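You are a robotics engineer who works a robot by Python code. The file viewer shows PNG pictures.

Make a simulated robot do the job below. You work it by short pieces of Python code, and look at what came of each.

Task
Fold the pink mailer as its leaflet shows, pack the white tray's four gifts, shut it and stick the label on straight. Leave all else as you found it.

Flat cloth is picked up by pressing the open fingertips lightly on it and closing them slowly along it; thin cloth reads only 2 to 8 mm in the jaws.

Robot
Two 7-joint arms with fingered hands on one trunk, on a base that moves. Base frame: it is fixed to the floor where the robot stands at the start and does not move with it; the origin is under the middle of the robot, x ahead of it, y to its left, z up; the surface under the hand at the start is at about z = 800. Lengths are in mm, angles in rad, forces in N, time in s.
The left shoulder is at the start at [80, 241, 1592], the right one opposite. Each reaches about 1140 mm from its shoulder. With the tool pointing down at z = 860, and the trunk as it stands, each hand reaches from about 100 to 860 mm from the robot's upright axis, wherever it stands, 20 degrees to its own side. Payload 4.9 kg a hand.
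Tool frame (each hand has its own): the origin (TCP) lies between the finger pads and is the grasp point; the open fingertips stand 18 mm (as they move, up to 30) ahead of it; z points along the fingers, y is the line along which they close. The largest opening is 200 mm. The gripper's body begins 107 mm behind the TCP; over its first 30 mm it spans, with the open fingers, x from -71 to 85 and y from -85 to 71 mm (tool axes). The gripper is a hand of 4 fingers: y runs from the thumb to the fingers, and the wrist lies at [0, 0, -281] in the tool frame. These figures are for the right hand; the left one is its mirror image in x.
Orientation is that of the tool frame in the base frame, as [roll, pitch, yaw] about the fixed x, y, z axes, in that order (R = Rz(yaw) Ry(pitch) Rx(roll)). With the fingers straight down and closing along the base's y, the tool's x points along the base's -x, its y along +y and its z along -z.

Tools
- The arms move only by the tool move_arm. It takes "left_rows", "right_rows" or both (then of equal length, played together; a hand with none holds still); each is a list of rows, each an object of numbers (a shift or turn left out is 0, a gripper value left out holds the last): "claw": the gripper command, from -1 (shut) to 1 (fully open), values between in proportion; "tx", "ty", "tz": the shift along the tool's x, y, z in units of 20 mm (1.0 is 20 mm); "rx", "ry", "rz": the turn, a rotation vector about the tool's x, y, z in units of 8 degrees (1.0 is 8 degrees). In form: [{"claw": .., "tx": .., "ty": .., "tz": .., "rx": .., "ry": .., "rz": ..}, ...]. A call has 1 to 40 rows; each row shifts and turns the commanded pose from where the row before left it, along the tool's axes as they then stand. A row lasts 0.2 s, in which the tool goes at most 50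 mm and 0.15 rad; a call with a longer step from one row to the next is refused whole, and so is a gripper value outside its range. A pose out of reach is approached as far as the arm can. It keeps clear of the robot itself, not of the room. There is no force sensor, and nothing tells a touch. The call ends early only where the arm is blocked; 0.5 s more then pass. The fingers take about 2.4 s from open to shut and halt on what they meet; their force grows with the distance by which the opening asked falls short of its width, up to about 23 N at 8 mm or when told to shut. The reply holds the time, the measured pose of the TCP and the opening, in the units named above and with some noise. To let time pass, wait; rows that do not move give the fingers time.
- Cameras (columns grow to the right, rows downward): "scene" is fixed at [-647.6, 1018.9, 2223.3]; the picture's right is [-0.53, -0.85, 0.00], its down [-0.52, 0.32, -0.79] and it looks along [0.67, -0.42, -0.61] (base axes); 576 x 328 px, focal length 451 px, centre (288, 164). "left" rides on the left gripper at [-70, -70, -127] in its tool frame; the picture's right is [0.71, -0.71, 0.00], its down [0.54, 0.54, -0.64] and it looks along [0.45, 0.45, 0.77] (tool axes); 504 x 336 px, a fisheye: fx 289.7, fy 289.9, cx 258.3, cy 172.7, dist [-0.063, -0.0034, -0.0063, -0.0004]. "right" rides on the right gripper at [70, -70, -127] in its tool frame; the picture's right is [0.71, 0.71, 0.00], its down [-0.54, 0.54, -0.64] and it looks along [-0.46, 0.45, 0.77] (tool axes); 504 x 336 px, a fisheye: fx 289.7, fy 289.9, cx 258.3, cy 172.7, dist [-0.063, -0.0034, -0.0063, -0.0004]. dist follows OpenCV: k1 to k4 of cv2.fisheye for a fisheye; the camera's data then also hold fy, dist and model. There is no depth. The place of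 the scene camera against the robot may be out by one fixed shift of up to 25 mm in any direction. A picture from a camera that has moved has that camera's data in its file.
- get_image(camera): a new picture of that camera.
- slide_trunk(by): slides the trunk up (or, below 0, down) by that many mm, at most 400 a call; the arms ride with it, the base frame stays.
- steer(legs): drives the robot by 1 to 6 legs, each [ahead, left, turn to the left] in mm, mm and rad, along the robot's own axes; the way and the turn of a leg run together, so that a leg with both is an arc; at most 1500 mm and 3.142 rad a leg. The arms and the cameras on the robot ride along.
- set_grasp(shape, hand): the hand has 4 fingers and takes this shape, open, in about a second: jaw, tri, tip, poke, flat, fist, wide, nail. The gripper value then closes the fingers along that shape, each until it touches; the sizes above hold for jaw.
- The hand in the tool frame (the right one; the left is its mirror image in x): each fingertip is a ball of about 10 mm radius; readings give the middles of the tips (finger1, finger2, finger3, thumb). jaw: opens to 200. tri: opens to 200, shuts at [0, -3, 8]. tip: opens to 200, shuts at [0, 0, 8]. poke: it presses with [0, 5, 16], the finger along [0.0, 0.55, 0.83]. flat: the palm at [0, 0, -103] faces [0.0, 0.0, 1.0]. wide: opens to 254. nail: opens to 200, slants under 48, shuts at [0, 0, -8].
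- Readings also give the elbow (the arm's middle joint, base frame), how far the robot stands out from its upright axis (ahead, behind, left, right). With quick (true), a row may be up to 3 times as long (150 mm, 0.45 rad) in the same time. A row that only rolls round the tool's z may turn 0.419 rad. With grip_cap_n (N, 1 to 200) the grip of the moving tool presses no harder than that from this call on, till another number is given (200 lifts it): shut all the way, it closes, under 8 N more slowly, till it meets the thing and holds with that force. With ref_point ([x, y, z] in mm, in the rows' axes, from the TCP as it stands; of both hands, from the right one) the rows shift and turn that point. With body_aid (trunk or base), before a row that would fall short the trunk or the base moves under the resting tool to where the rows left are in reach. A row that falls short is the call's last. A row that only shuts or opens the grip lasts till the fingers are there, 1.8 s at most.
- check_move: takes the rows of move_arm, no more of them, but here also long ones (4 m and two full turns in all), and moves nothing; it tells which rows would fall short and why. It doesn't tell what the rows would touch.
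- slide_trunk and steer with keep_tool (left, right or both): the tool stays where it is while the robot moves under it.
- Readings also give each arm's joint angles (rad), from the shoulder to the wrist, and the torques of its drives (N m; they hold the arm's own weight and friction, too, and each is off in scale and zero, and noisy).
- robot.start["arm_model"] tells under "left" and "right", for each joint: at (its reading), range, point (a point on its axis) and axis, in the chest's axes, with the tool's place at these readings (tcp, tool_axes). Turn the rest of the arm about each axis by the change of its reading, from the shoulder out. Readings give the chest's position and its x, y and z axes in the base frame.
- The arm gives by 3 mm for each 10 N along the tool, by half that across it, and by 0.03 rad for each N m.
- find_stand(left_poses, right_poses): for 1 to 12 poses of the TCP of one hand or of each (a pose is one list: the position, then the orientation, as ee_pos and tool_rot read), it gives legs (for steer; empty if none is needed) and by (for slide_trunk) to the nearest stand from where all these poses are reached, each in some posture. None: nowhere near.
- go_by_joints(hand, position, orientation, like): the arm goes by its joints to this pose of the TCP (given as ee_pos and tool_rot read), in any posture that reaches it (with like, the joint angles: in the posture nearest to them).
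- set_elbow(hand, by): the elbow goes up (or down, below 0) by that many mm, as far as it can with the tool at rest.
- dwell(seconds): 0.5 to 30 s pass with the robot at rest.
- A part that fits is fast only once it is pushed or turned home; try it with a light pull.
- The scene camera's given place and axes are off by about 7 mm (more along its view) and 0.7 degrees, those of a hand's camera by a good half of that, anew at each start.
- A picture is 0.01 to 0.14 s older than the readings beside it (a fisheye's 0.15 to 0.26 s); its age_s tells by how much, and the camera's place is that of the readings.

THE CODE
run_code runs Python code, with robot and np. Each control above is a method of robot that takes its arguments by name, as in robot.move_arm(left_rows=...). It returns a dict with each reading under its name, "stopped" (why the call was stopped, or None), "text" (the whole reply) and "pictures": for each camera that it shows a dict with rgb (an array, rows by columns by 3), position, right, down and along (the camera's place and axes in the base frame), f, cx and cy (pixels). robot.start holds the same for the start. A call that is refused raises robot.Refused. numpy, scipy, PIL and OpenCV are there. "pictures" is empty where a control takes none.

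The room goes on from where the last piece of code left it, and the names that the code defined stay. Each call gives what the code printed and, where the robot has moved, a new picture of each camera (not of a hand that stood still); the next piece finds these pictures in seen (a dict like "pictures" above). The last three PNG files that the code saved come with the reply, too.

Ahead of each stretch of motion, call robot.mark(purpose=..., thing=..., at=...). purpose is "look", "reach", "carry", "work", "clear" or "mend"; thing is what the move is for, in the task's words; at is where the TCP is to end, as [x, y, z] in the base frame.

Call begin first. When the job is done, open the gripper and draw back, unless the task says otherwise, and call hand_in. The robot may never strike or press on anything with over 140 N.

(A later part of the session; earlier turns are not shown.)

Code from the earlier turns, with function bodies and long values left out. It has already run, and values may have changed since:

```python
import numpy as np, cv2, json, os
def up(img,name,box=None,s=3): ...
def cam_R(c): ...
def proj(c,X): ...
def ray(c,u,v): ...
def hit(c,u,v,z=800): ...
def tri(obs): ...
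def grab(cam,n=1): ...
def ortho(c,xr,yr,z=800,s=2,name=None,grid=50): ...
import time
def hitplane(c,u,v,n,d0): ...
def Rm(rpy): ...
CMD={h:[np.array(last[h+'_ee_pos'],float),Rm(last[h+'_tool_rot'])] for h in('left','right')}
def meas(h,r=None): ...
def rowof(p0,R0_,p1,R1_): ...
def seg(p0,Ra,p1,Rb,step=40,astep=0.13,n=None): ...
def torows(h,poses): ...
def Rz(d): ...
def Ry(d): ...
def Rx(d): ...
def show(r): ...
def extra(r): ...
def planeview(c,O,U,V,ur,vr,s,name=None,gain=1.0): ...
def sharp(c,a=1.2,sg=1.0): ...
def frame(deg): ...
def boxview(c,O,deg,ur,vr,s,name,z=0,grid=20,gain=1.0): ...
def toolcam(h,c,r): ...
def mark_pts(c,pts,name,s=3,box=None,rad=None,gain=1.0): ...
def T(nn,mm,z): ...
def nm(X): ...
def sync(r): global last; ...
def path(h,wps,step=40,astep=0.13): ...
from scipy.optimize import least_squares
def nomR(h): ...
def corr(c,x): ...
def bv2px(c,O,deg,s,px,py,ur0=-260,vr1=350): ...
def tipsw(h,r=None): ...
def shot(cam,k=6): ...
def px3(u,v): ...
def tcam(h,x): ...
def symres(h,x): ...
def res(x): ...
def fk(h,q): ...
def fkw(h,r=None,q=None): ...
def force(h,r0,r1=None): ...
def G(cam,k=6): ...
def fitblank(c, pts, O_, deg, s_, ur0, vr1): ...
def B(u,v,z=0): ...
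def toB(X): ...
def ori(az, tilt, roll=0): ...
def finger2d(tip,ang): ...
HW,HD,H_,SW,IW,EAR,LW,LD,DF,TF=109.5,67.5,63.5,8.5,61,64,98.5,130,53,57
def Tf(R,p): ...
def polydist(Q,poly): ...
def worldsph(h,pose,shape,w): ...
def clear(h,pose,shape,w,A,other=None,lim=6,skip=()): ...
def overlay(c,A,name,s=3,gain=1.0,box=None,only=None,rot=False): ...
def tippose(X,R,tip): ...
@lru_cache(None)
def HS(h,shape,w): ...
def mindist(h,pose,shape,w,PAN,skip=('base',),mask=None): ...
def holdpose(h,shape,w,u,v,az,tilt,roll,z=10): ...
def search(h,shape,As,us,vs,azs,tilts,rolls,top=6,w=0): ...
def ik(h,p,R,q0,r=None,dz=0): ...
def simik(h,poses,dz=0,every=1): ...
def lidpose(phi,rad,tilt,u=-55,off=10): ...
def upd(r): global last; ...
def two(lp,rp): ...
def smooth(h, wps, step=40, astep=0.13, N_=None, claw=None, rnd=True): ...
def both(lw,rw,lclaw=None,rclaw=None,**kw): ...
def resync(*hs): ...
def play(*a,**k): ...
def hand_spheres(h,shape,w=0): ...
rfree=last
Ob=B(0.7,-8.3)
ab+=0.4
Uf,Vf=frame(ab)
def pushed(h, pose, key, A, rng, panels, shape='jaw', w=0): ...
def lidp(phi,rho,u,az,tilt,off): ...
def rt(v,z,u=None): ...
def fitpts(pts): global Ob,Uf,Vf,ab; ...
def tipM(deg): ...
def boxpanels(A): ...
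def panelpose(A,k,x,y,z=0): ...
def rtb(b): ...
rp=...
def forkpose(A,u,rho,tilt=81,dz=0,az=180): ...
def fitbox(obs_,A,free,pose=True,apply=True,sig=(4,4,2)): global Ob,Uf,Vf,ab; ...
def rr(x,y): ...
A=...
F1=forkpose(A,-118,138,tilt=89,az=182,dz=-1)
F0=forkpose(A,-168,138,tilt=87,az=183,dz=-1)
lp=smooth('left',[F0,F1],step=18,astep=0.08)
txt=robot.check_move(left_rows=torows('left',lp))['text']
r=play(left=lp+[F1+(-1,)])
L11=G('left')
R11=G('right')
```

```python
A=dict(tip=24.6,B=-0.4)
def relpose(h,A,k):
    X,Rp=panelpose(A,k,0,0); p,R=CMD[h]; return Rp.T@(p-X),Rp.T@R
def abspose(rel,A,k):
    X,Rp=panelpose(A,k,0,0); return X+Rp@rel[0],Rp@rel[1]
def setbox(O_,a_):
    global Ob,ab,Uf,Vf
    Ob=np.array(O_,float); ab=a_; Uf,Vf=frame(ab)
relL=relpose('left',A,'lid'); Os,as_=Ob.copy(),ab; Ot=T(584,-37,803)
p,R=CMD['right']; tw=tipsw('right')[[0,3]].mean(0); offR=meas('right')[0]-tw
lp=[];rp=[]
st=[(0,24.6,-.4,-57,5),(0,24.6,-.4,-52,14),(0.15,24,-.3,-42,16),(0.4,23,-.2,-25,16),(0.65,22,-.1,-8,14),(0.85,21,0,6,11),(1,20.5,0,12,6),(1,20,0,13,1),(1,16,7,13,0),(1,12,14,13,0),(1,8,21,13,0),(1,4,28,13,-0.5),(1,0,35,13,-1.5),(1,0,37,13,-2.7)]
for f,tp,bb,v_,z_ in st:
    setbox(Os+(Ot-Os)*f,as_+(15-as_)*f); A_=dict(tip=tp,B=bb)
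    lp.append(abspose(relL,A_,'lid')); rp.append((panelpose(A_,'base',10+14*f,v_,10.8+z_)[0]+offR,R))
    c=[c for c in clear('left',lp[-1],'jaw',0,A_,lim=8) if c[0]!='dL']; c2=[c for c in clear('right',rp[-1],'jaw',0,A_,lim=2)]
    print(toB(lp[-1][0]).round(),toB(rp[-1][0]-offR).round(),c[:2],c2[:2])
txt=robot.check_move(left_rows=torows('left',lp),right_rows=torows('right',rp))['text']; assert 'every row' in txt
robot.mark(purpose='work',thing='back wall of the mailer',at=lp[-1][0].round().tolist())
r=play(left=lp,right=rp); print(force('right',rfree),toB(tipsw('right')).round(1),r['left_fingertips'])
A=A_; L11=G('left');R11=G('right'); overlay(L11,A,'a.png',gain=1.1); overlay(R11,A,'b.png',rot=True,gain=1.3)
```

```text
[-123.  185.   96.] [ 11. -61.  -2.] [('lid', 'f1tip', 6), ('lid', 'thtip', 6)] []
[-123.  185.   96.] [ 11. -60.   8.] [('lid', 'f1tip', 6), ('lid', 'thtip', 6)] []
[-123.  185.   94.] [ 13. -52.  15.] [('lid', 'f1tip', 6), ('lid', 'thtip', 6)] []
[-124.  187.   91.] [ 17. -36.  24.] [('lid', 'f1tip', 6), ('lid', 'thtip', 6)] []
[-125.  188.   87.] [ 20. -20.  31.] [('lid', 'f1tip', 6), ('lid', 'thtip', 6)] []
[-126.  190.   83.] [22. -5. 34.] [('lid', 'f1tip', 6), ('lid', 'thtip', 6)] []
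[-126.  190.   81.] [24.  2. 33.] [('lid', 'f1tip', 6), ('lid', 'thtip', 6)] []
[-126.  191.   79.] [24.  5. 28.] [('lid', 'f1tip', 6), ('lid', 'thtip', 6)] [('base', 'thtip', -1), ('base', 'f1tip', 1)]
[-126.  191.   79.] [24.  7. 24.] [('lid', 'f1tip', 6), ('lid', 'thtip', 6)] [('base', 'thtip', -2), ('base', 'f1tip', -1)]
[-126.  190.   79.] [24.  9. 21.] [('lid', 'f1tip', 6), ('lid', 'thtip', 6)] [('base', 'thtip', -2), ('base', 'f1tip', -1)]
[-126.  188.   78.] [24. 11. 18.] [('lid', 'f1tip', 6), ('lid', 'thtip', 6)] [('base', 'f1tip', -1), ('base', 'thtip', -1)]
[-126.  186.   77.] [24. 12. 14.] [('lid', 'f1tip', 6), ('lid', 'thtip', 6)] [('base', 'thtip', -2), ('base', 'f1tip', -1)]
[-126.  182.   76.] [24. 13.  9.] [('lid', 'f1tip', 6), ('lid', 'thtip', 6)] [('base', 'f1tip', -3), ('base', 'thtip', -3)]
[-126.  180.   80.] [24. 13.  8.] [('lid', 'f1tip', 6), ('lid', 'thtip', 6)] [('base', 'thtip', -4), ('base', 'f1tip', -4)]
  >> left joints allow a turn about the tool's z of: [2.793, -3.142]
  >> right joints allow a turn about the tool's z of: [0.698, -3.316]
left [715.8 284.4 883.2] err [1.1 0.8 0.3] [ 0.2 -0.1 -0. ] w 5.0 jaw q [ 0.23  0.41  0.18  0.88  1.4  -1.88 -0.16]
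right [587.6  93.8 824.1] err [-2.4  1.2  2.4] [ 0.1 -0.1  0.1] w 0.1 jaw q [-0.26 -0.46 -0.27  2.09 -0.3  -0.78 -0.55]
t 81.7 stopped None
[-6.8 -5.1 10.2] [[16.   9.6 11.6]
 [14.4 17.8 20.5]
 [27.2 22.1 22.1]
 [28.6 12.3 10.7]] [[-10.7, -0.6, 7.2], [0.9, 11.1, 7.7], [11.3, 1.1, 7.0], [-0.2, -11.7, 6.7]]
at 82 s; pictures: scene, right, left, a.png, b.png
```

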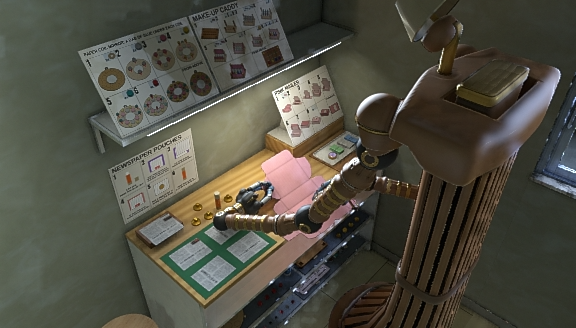

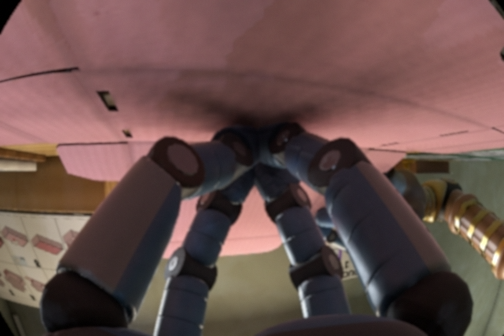

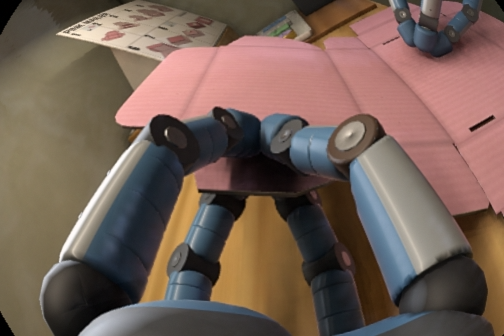

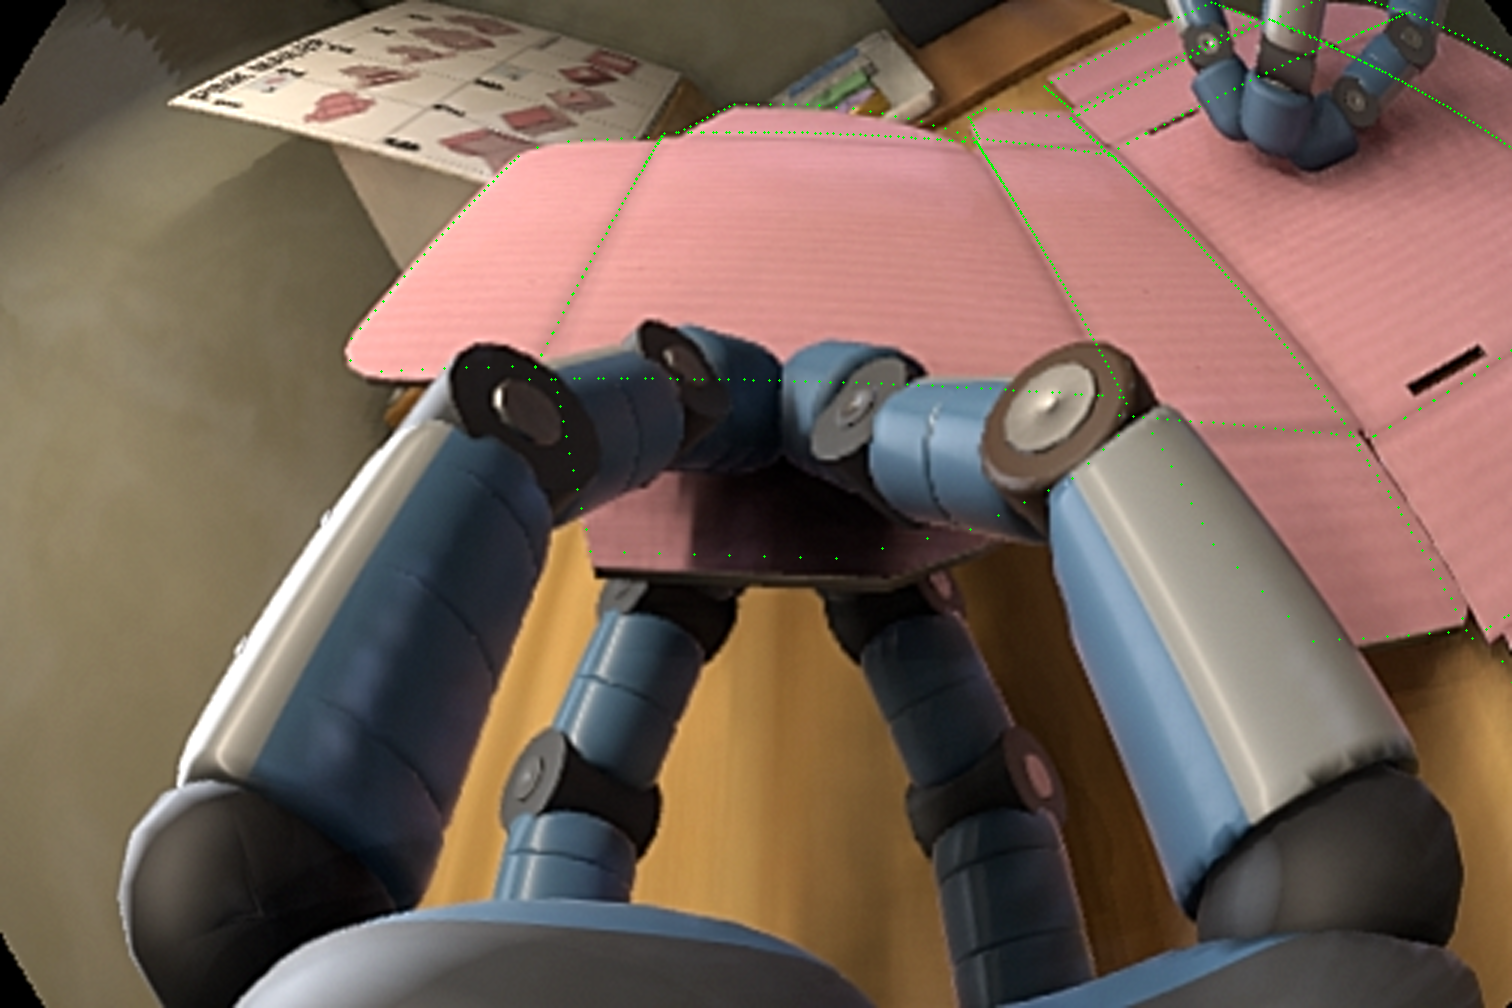

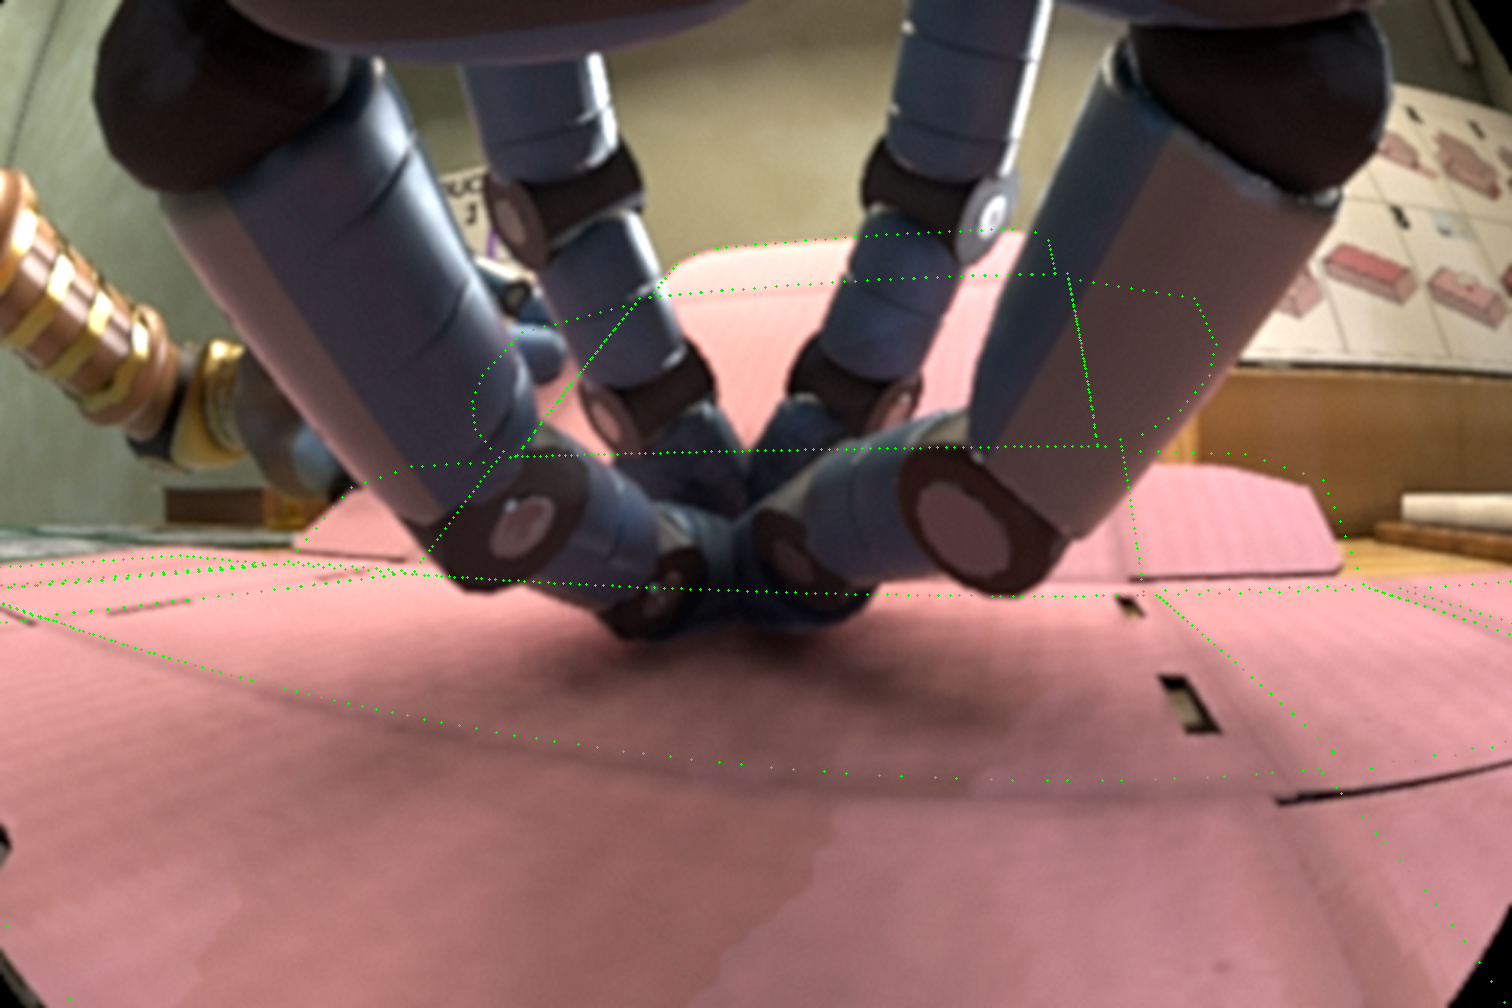

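```python
lp=[abspose(relL,dict(B=b),'lid') for b in list(range(44,108,7))+[108]]; lp[0]=lp[0]+(-0.8,)
for a,b in zip(lp[::3],list(range(44,108,7))[::3]): print(b,[c for c in clear('left',a,'jaw',20,dict(B=b),lim=10,other=('right',CMD['right'],'jaw',0)) if c[0]!='dL'][:3])
print(clear('right',CMD['right'],'jaw',0,dict(B=110),lim=12,skip=('base','table')))
txt=robot.check_move(left_rows=torows('left',lp))['text']; assert 'every row' in txt
robot.mark(purpose='work',thing='back wall of the mailer',at=lp[-1][0].round().tolist())
r=play(left=lp,right=[(CMD['right'][0]+[0,0,-1]-Vf*1.5,CMD['right'][1])]); print(force('right',rfree),toB(tipsw('right')).round(1),r['left_fingertips'])
A=dict(B=106); L11=G('left');R11=G('right');S11=G('scene'); overlay(L11,A,'a.png',gain=1.1); overlay(R11,A,'b.png',rot=True,gain=1.3);up(S11['rgb'],'c.png',(210,130,400,260),8)
```

```text
44 []
65 []
86 []
107 []
[]
  >> left joints allow a turn about the tool's z of: [1.745, -4.014]
  >> right joints allow a turn about the tool's z of: [0.698, -3.316]
left [571.  245.7 935.5] err [2.4 1.2 0.4] [0.1 0.4 0.2] w 20.2 jaw q [ 0.22  0.03  0.21  1.48  1.58 -1.99 -1.13]
right [589.1  92.5 823.5] err [0.6 0.3 2.8] [ 0.2 -0.1  0.1] w 0.1 jaw q [-0.26 -0.46 -0.27  2.08 -0.3  -0.78 -0.55]
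t 84.4 stopped None
[-3.  -1.5  7.4] [[17.6 10.7 11. ]
 [16.1 19.  19.9]
 [28.8 23.2 21.5]
 [30.2 13.4 10.1]] [[-19.9, 0.2, 8.1], [-0.4, 18.7, 8.4], [19.8, 0.5, 7.9], [0.5, -19.8, 8.4]]
at 84 s; pictures: scene, left, a.png, b.png, c.png
```

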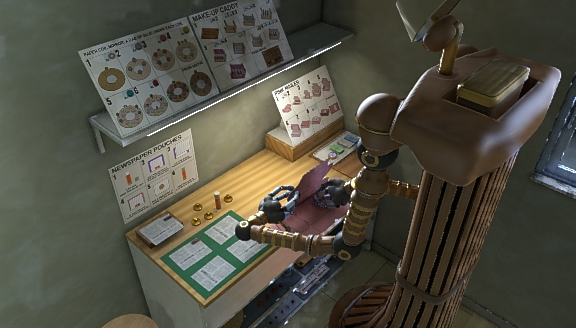

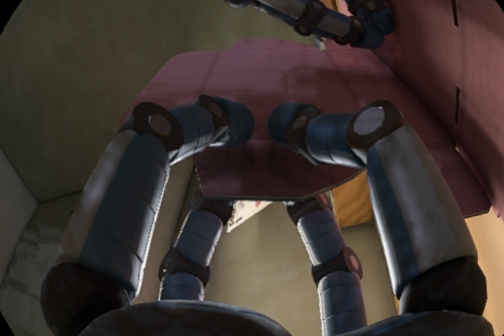

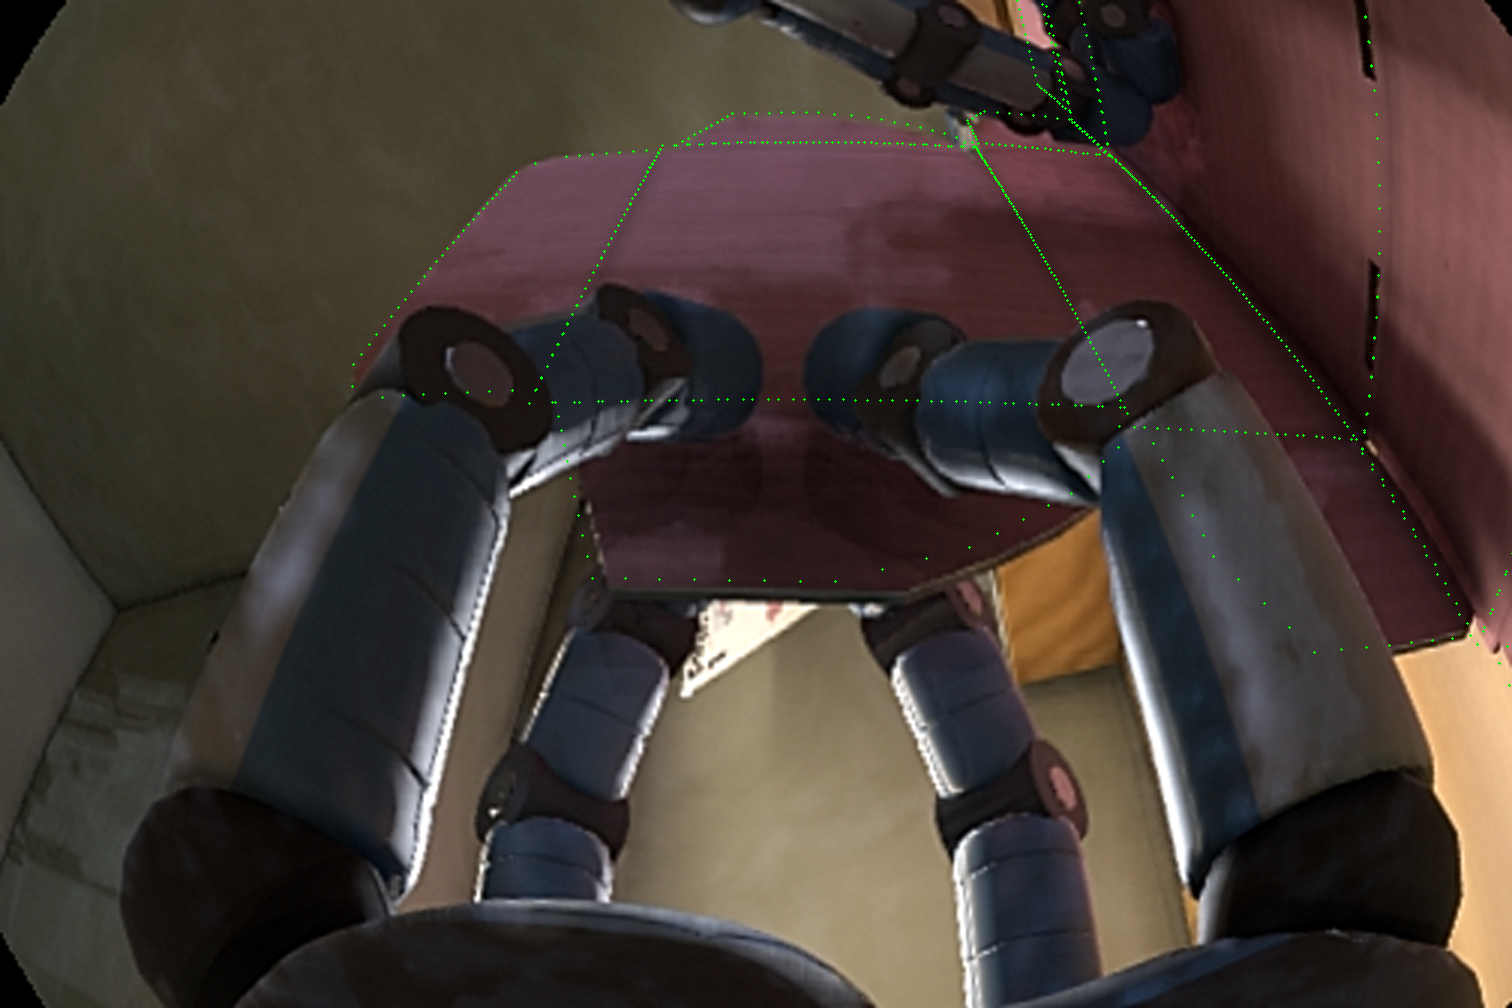

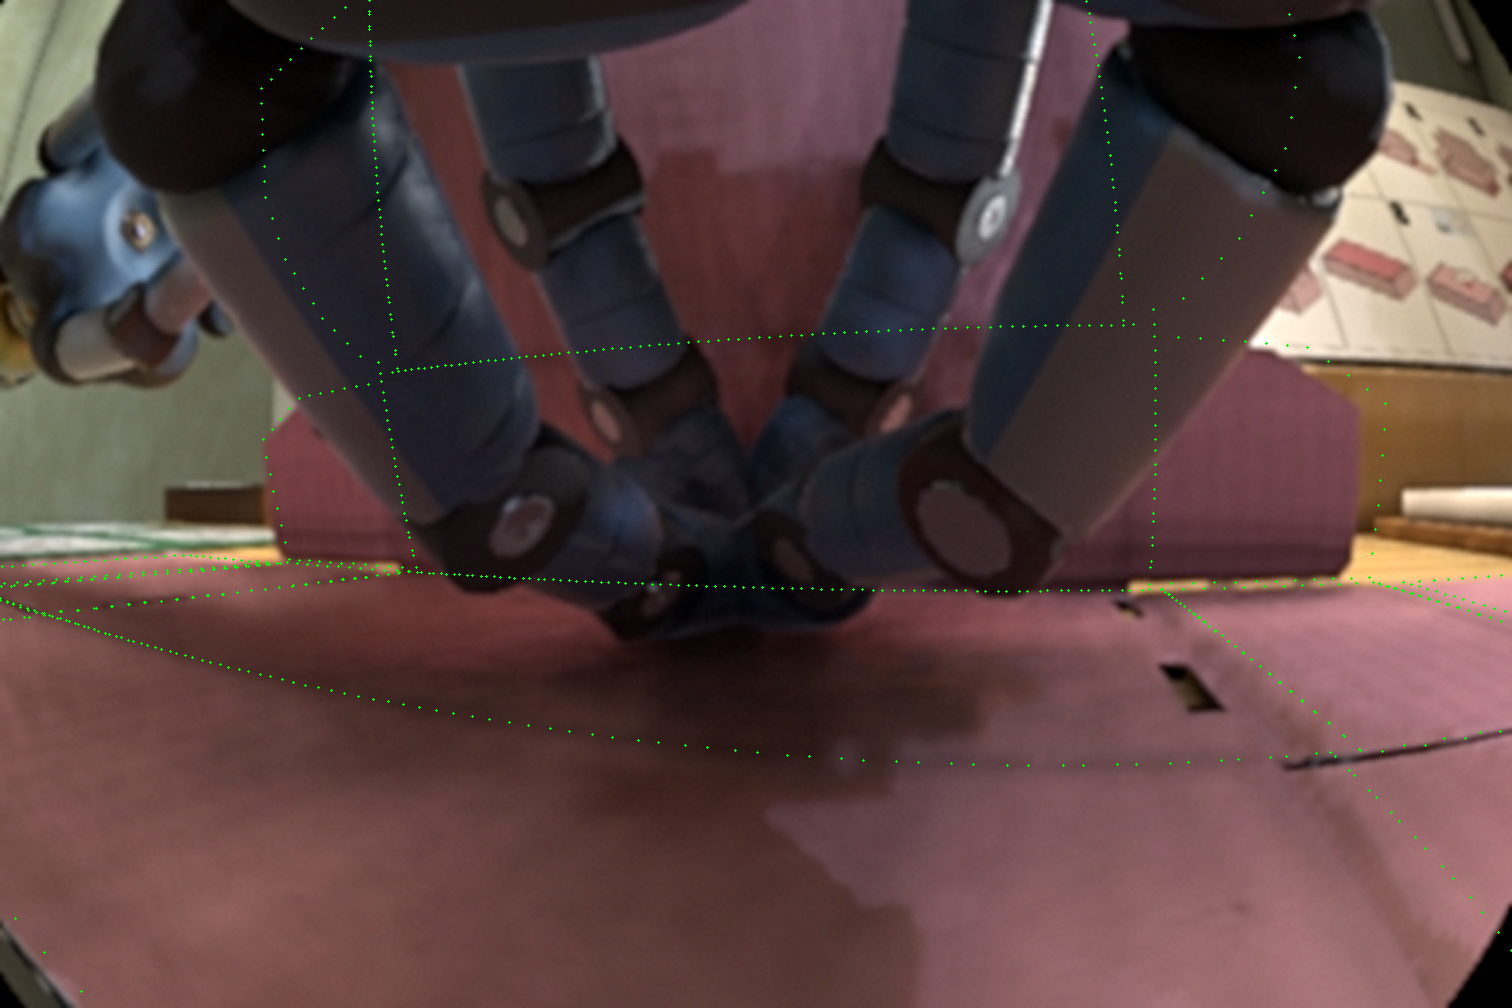

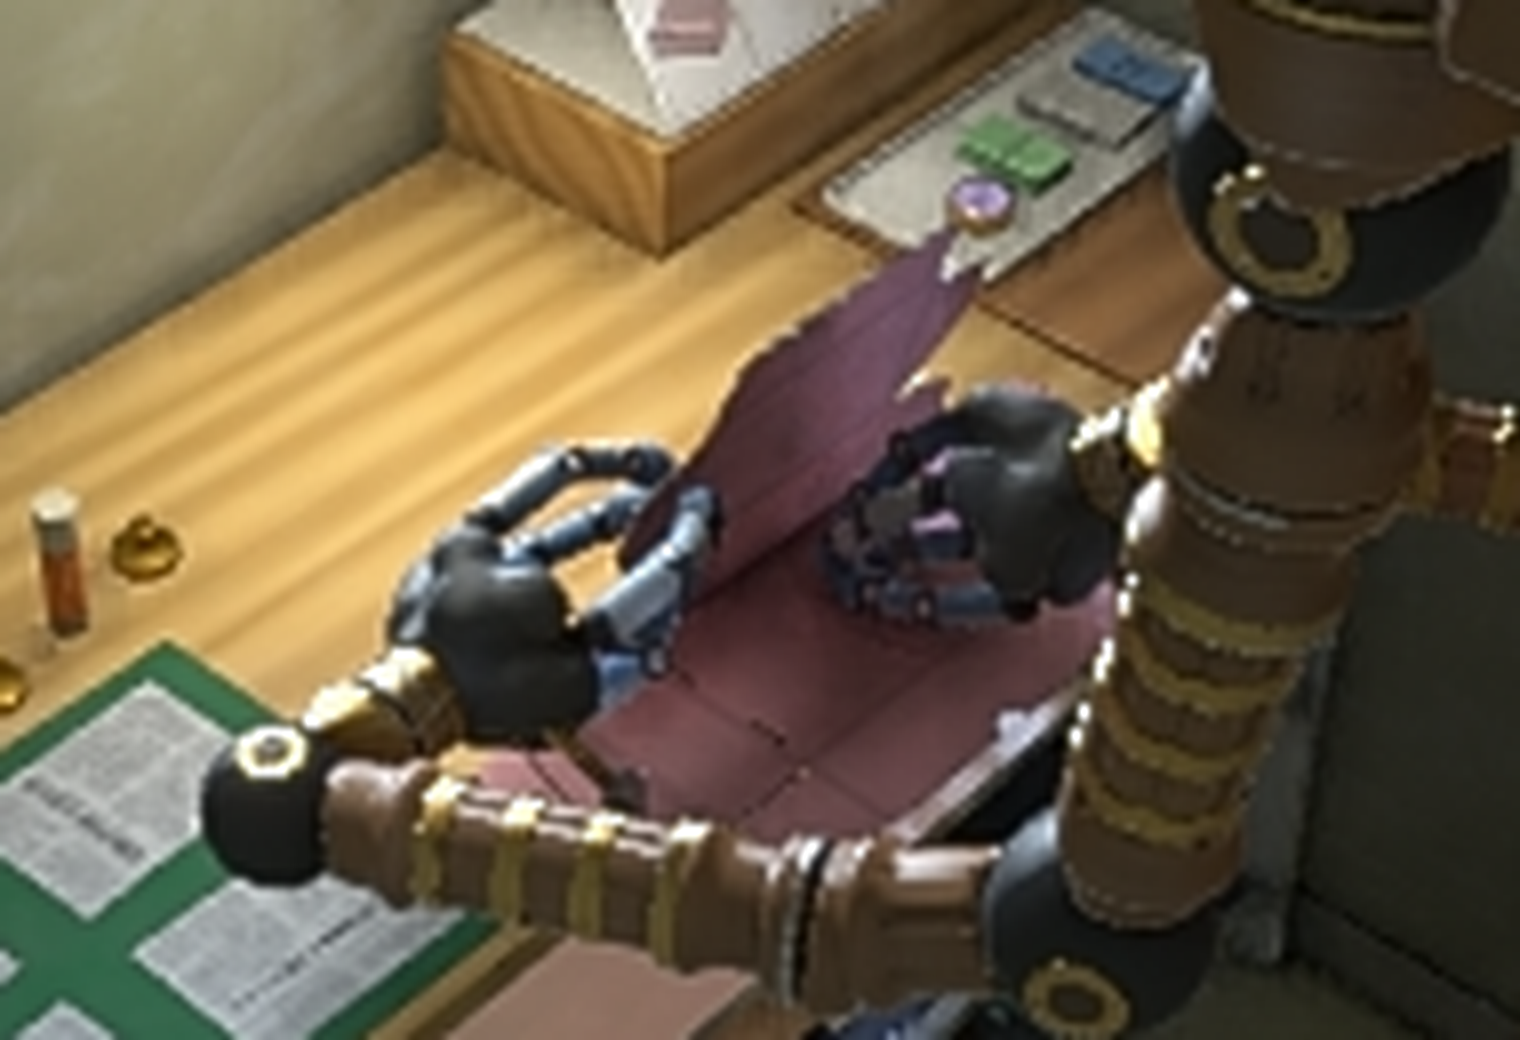

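```python
lp=[abspose(relL,dict(B=b),'lid') for b in(107,105,102,99,96,94,94)]; lp[0]=lp[0]+(-0.1,)
print(clear('left',lp[-1],'jaw',90,dict(B=94),lim=12))
robot.mark(purpose='clear',thing='back wall of the mailer',at=lp[-1][0].round().tolist())
r=play(left=lp); time.sleep(1.0); print(r['left_fingertips'])
A=dict(B=90); L11=G('left');R11=G('right'); overlay(L11,A,'a.png',gain=1.3); overlay(R11,A,'b.png',rot=True,gain=1.3)
```

```text
[]
  >> left joints allow a turn about the tool's z of: [2.094, -3.84]
left [601.5 252.8 942.3] err [ 0.9 -0.3  1.7] [0.1 0.1 0. ] w 90.4 jaw q [ 0.21  0.1   0.21  1.43  1.57 -1.97 -0.89]
right [589.1  92.5 823.5] err [0.6 0.3 2.8] [ 0.2 -0.1  0.1] w 0.1 jaw q [-0.26 -0.46 -0.27  2.08 -0.3  -0.78 -0.55]
t 86.3 stopped None
[[-54.2, 0.1, 8.2], [0.2, 54.3, 7.5], [55.7, 1.6, 7.3], [0.2, -54.8, 7.8]]
at 86 s; pictures: scene, left, a.png, b.png
```

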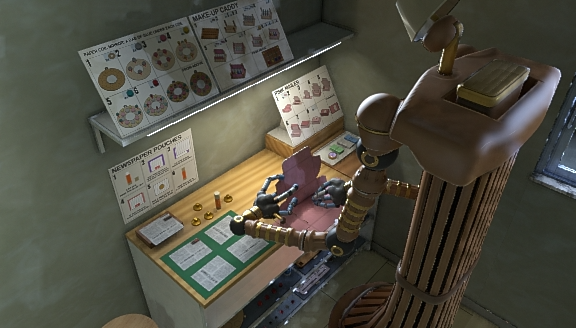

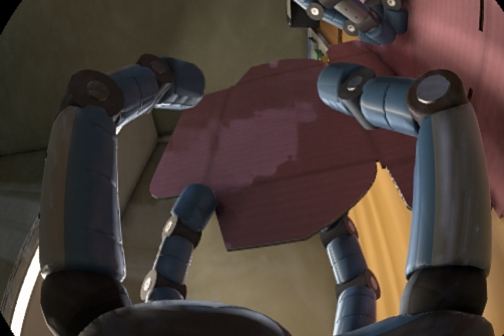

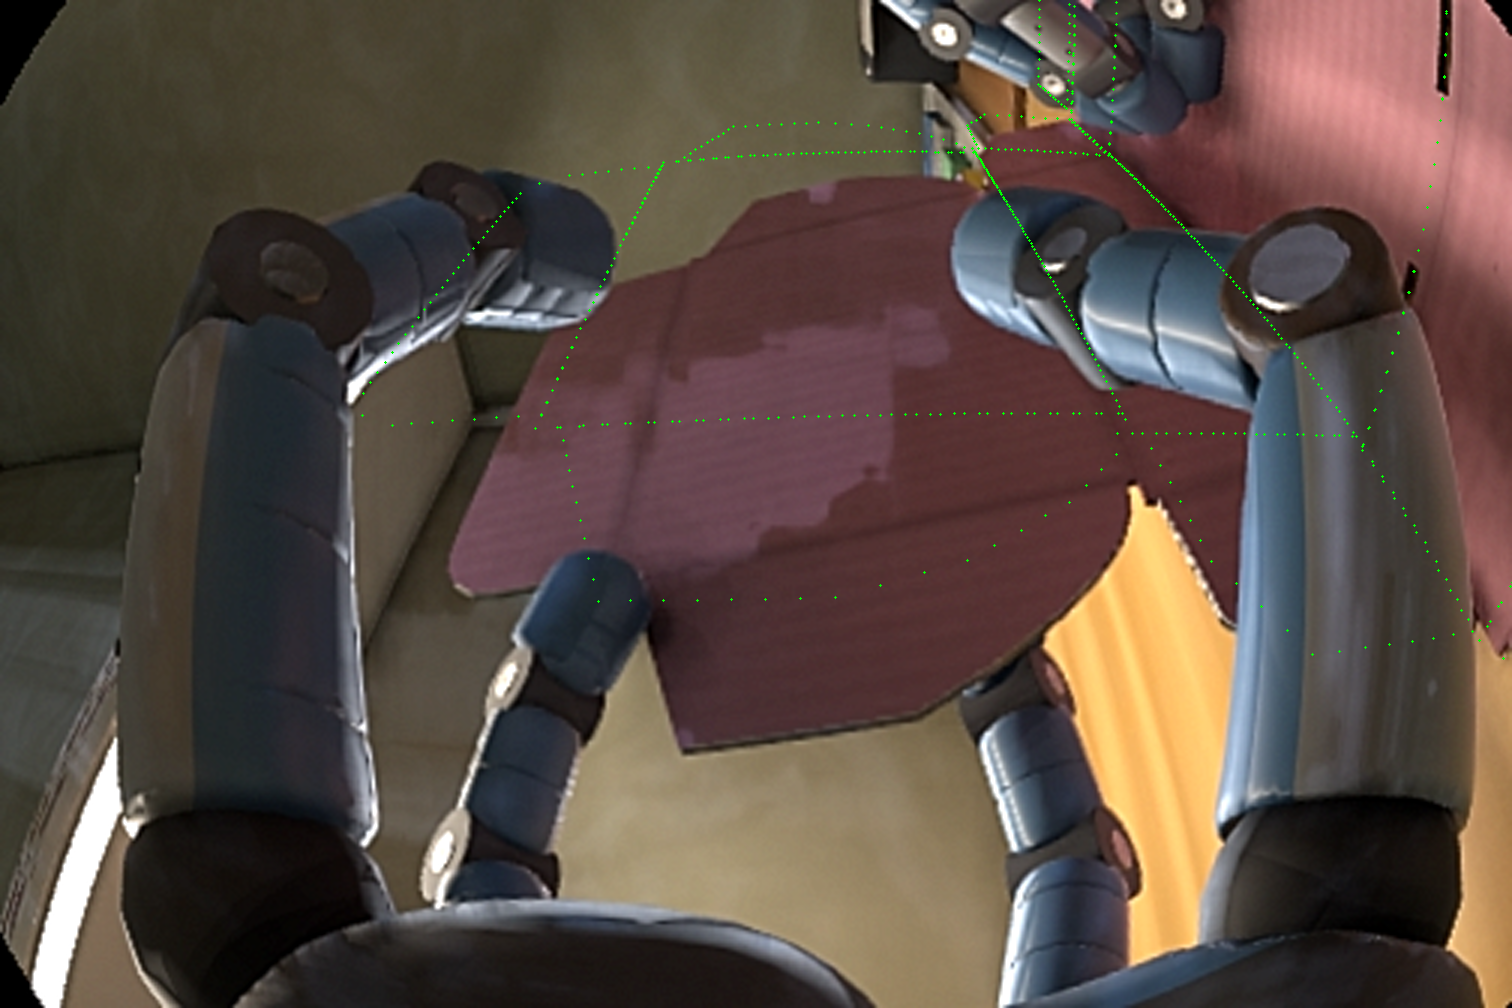

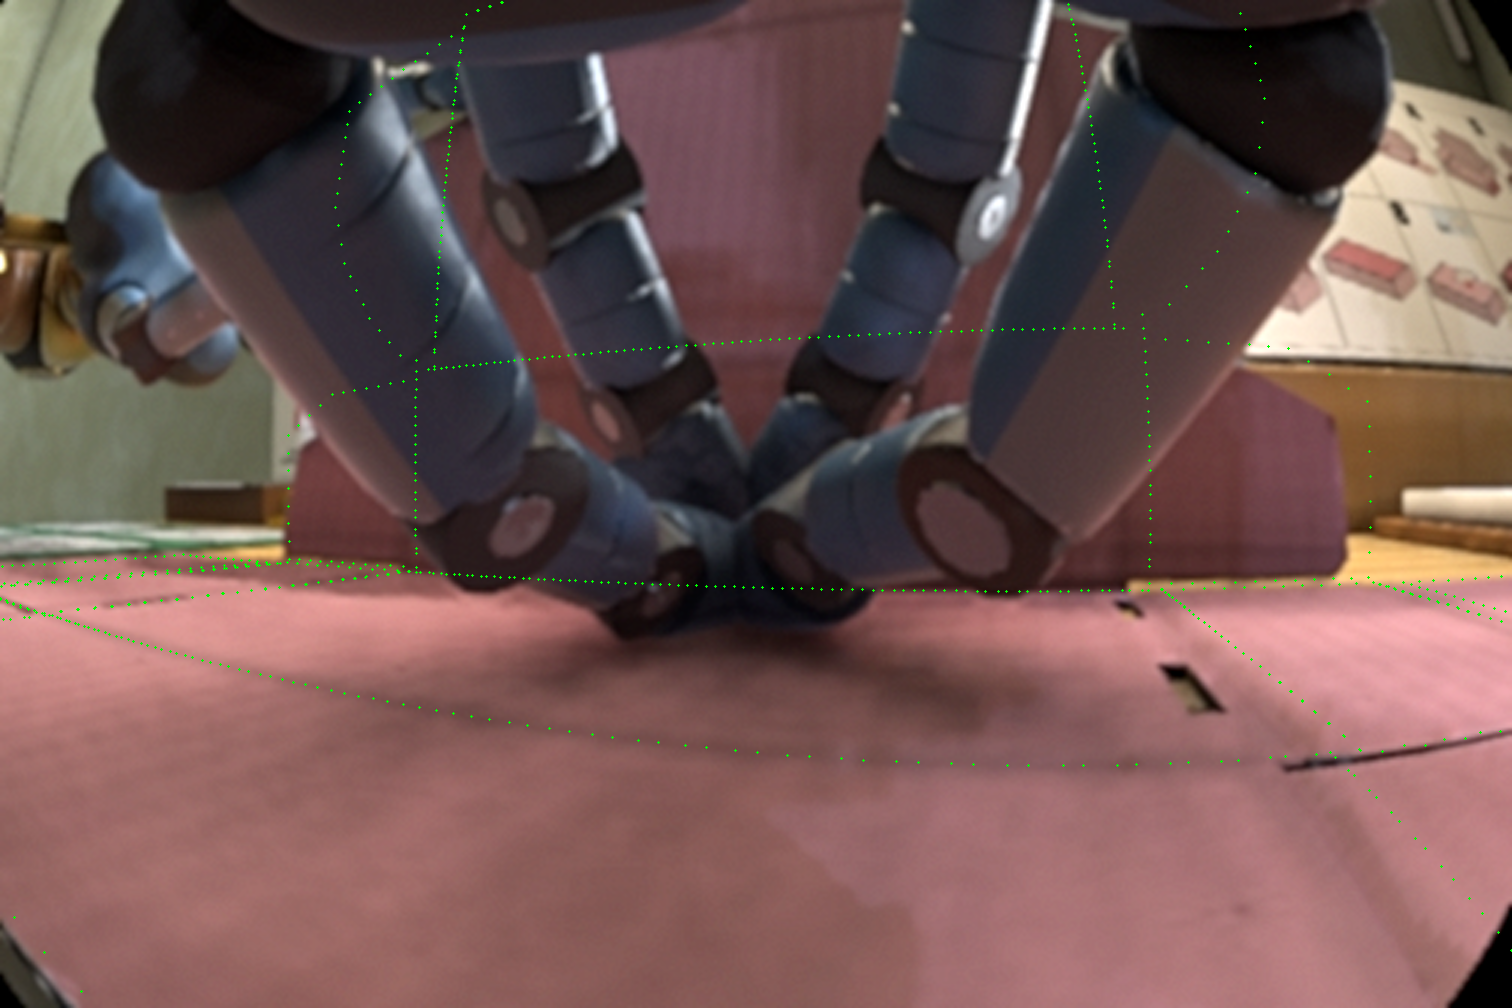

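```python
A=fitbox([(L11,('lid',-98.5,1),(1131,484)),(L11,('lid',-151.5,105),(686,750)),(L11,('lid',98.5,130),(690,263)),(L11,('lid',151.5,105),(757,200)),(L11,('lid',98.5,1),(988,185)),(L11,('base',-102.4,-21.5),(1442,95)),(L11,('base',-102.4,21.5),(1412,263)),
 (R11,('base',102.4,-35.3),rr(1190,686)),(R11,('base',102.4,35.3),rr(1128,608)),(R11,('base',106,-68.6),rr(1285,768))],dict(B=78),['B','lid'])
print(clear('left',meas('left'),'jaw',90,A,lim=15)); print(toB(tipsw('left')).round())
overlay(L11,A,'a.png',gain=1.3); S11=G('scene'); up(S11['rgb'],'c.png',(210,130,400,260),8)
```

```text
d [-5.7 -4.2 -1.4] {'B': 71.3, 'lid': 4.1} res [-2.2, 1.2, -2.4, 3.1, 0.6, -0.9, -2.2, 0.8, -2.8, 0.3, -0.4, -1.8, -0.5, -0.0, -0.3, -1.3, -1.6, -1.0, -0.1, -1.4]
[579.8 -31.3 803. ] 13.63
[('dL', 'f3tip', -6), ('dL', 'f3d', -4), ('dL', 'f3m', 4), ('lid', 'f3tip', 5), ('dL', 'f2d', 7), ('dL', 'f2tip', 8), ('lid', 'f3d', 11), ('dL', 'f2m', 12)]
[[-113.   24.  176.]
 [-117.  100.  180.]
 [-115.  107.  104.]
 [-111.   28.   98.]]
at 86 s; pictures: a.png, c.png
```

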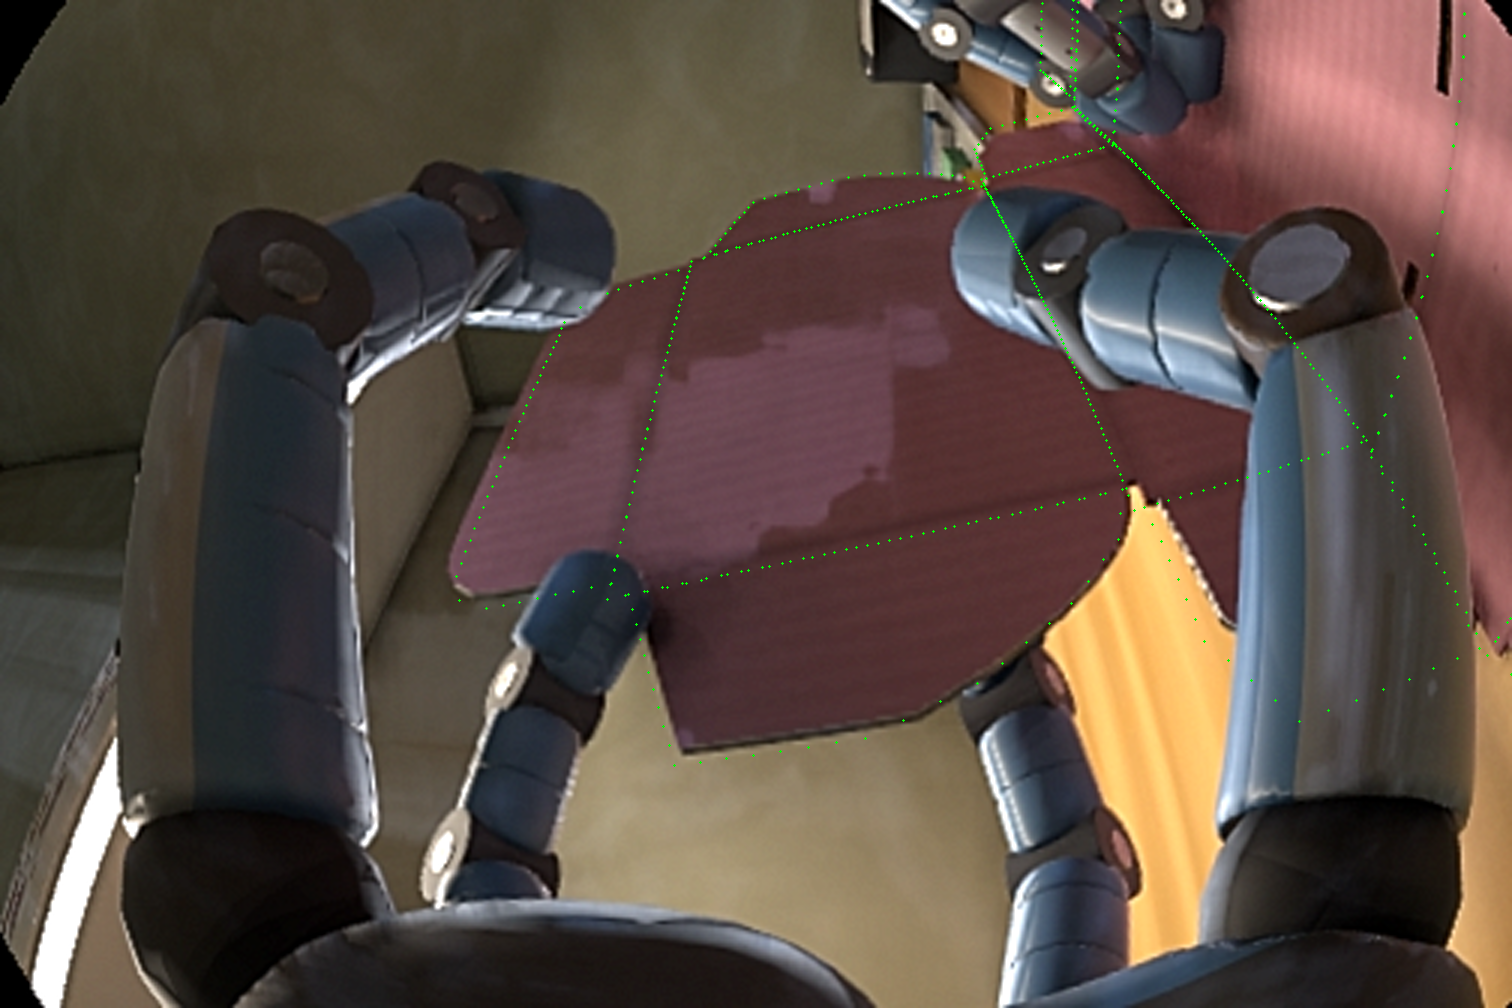

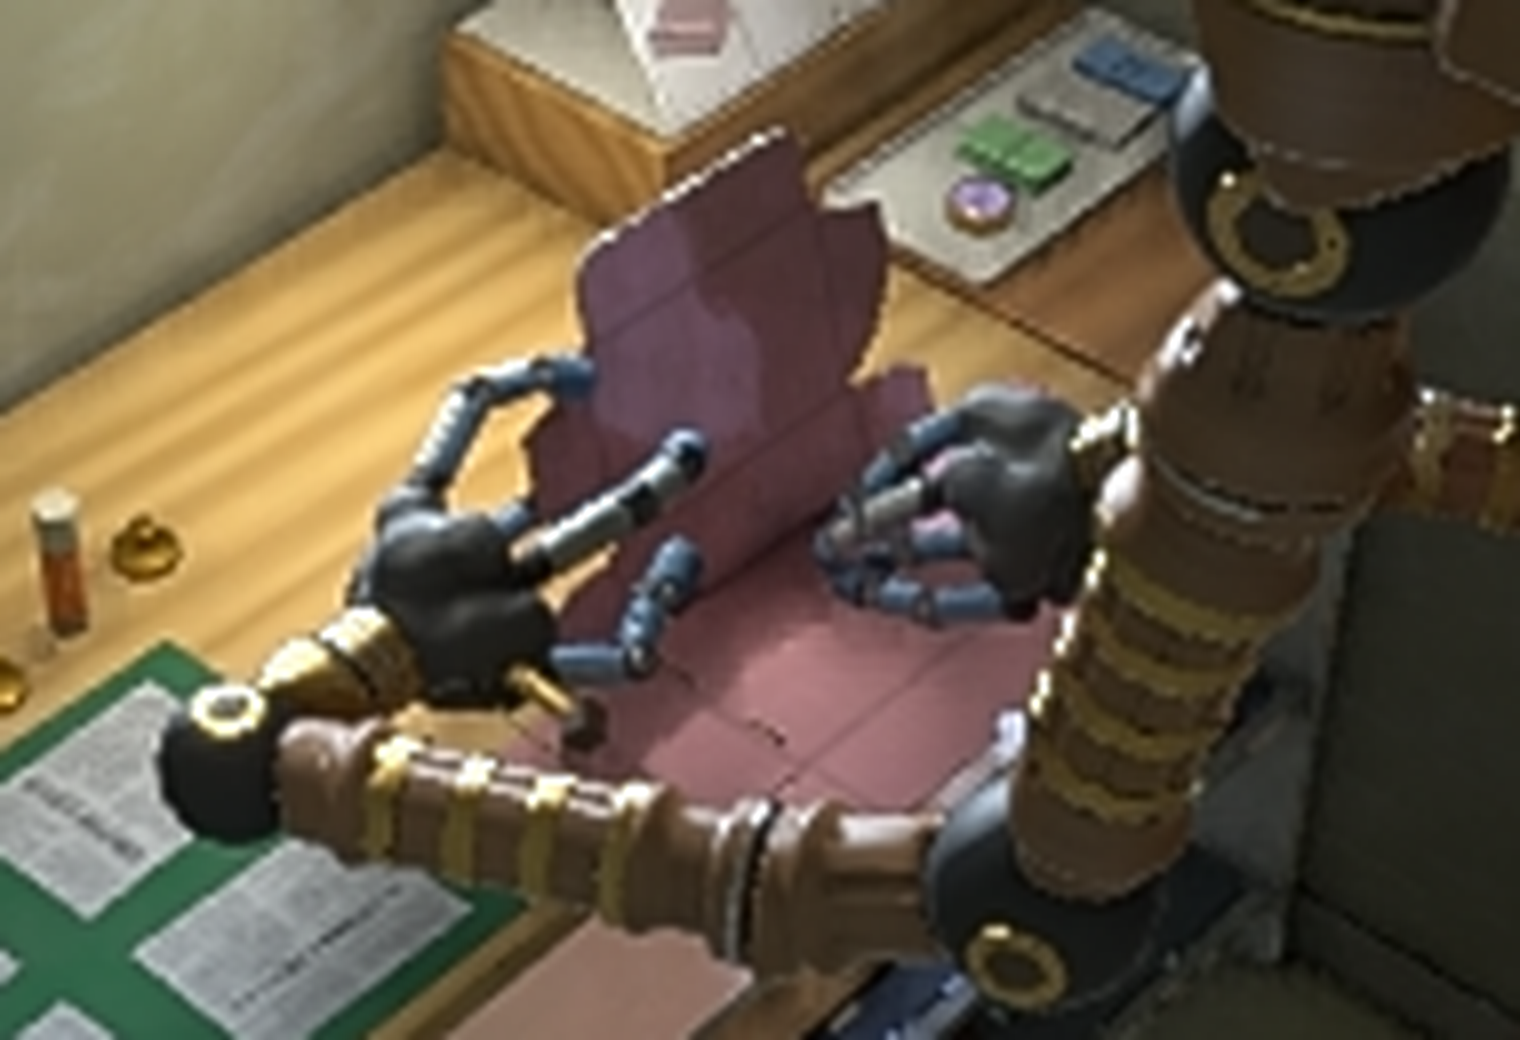

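```python
setbox(T(583,-35,803),14.7)
p,R=CMD['left']
lp=[(p+[0,0,8]+Vf*2,R),(p+[0,0,15]+Vf*10,R),(p+[0,0,15]+Vf*24,R),(p+[0,0,13]+Vf*38,R)]
for a in lp: print(clear('left',a,'jaw',90,dict(B=72),lim=8))
robot.mark(purpose='clear',thing='back wall of the mailer',at=lp[-1][0].round().tolist())
r=play(left=lp); print(toB(tipsw('left')).round())
A=dict(B=70); L11=G('left');R11=G('right'); overlay(L11,A,'a.png',gain=1.3); overlay(R11,A,'b.png',rot=True,gain=1.3)
```

```text
[('dL', 'f3tip', -10), ('dL', 'f3d', -8), ('dL', 'f3m', 1), ('lid', 'f3tip', 6)]
[('dL', 'f3tip', -5), ('dL', 'f3d', -2), ('dL', 'f3m', 6), ('lid', 'f3tip', 7)]
[]
[]
  >> left joints allow a turn about the tool's z of: [2.094, -3.84]
left [638.2 260.9 955.6] err [ 0.9 -1.8  2. ] [-0.2  0.1 -0.2] w 90.2 jaw q [ 0.21  0.18  0.2   1.36  1.56 -1.96 -0.87]
right [589.2  92.6 823.5] err [0.7 0.4 2.8] [ 0.2 -0.1  0.1] w 0.1 jaw q [-0.26 -0.46 -0.27  2.08 -0.3  -0.78 -0.55]
t 87.5 stopped None
[[-115.   60.  189.]
 [-117.  137.  193.]
 [-114.  141.  117.]
 [-112.   64.  112.]]
at 88 s; pictures: scene, left, a.png, b.png
```

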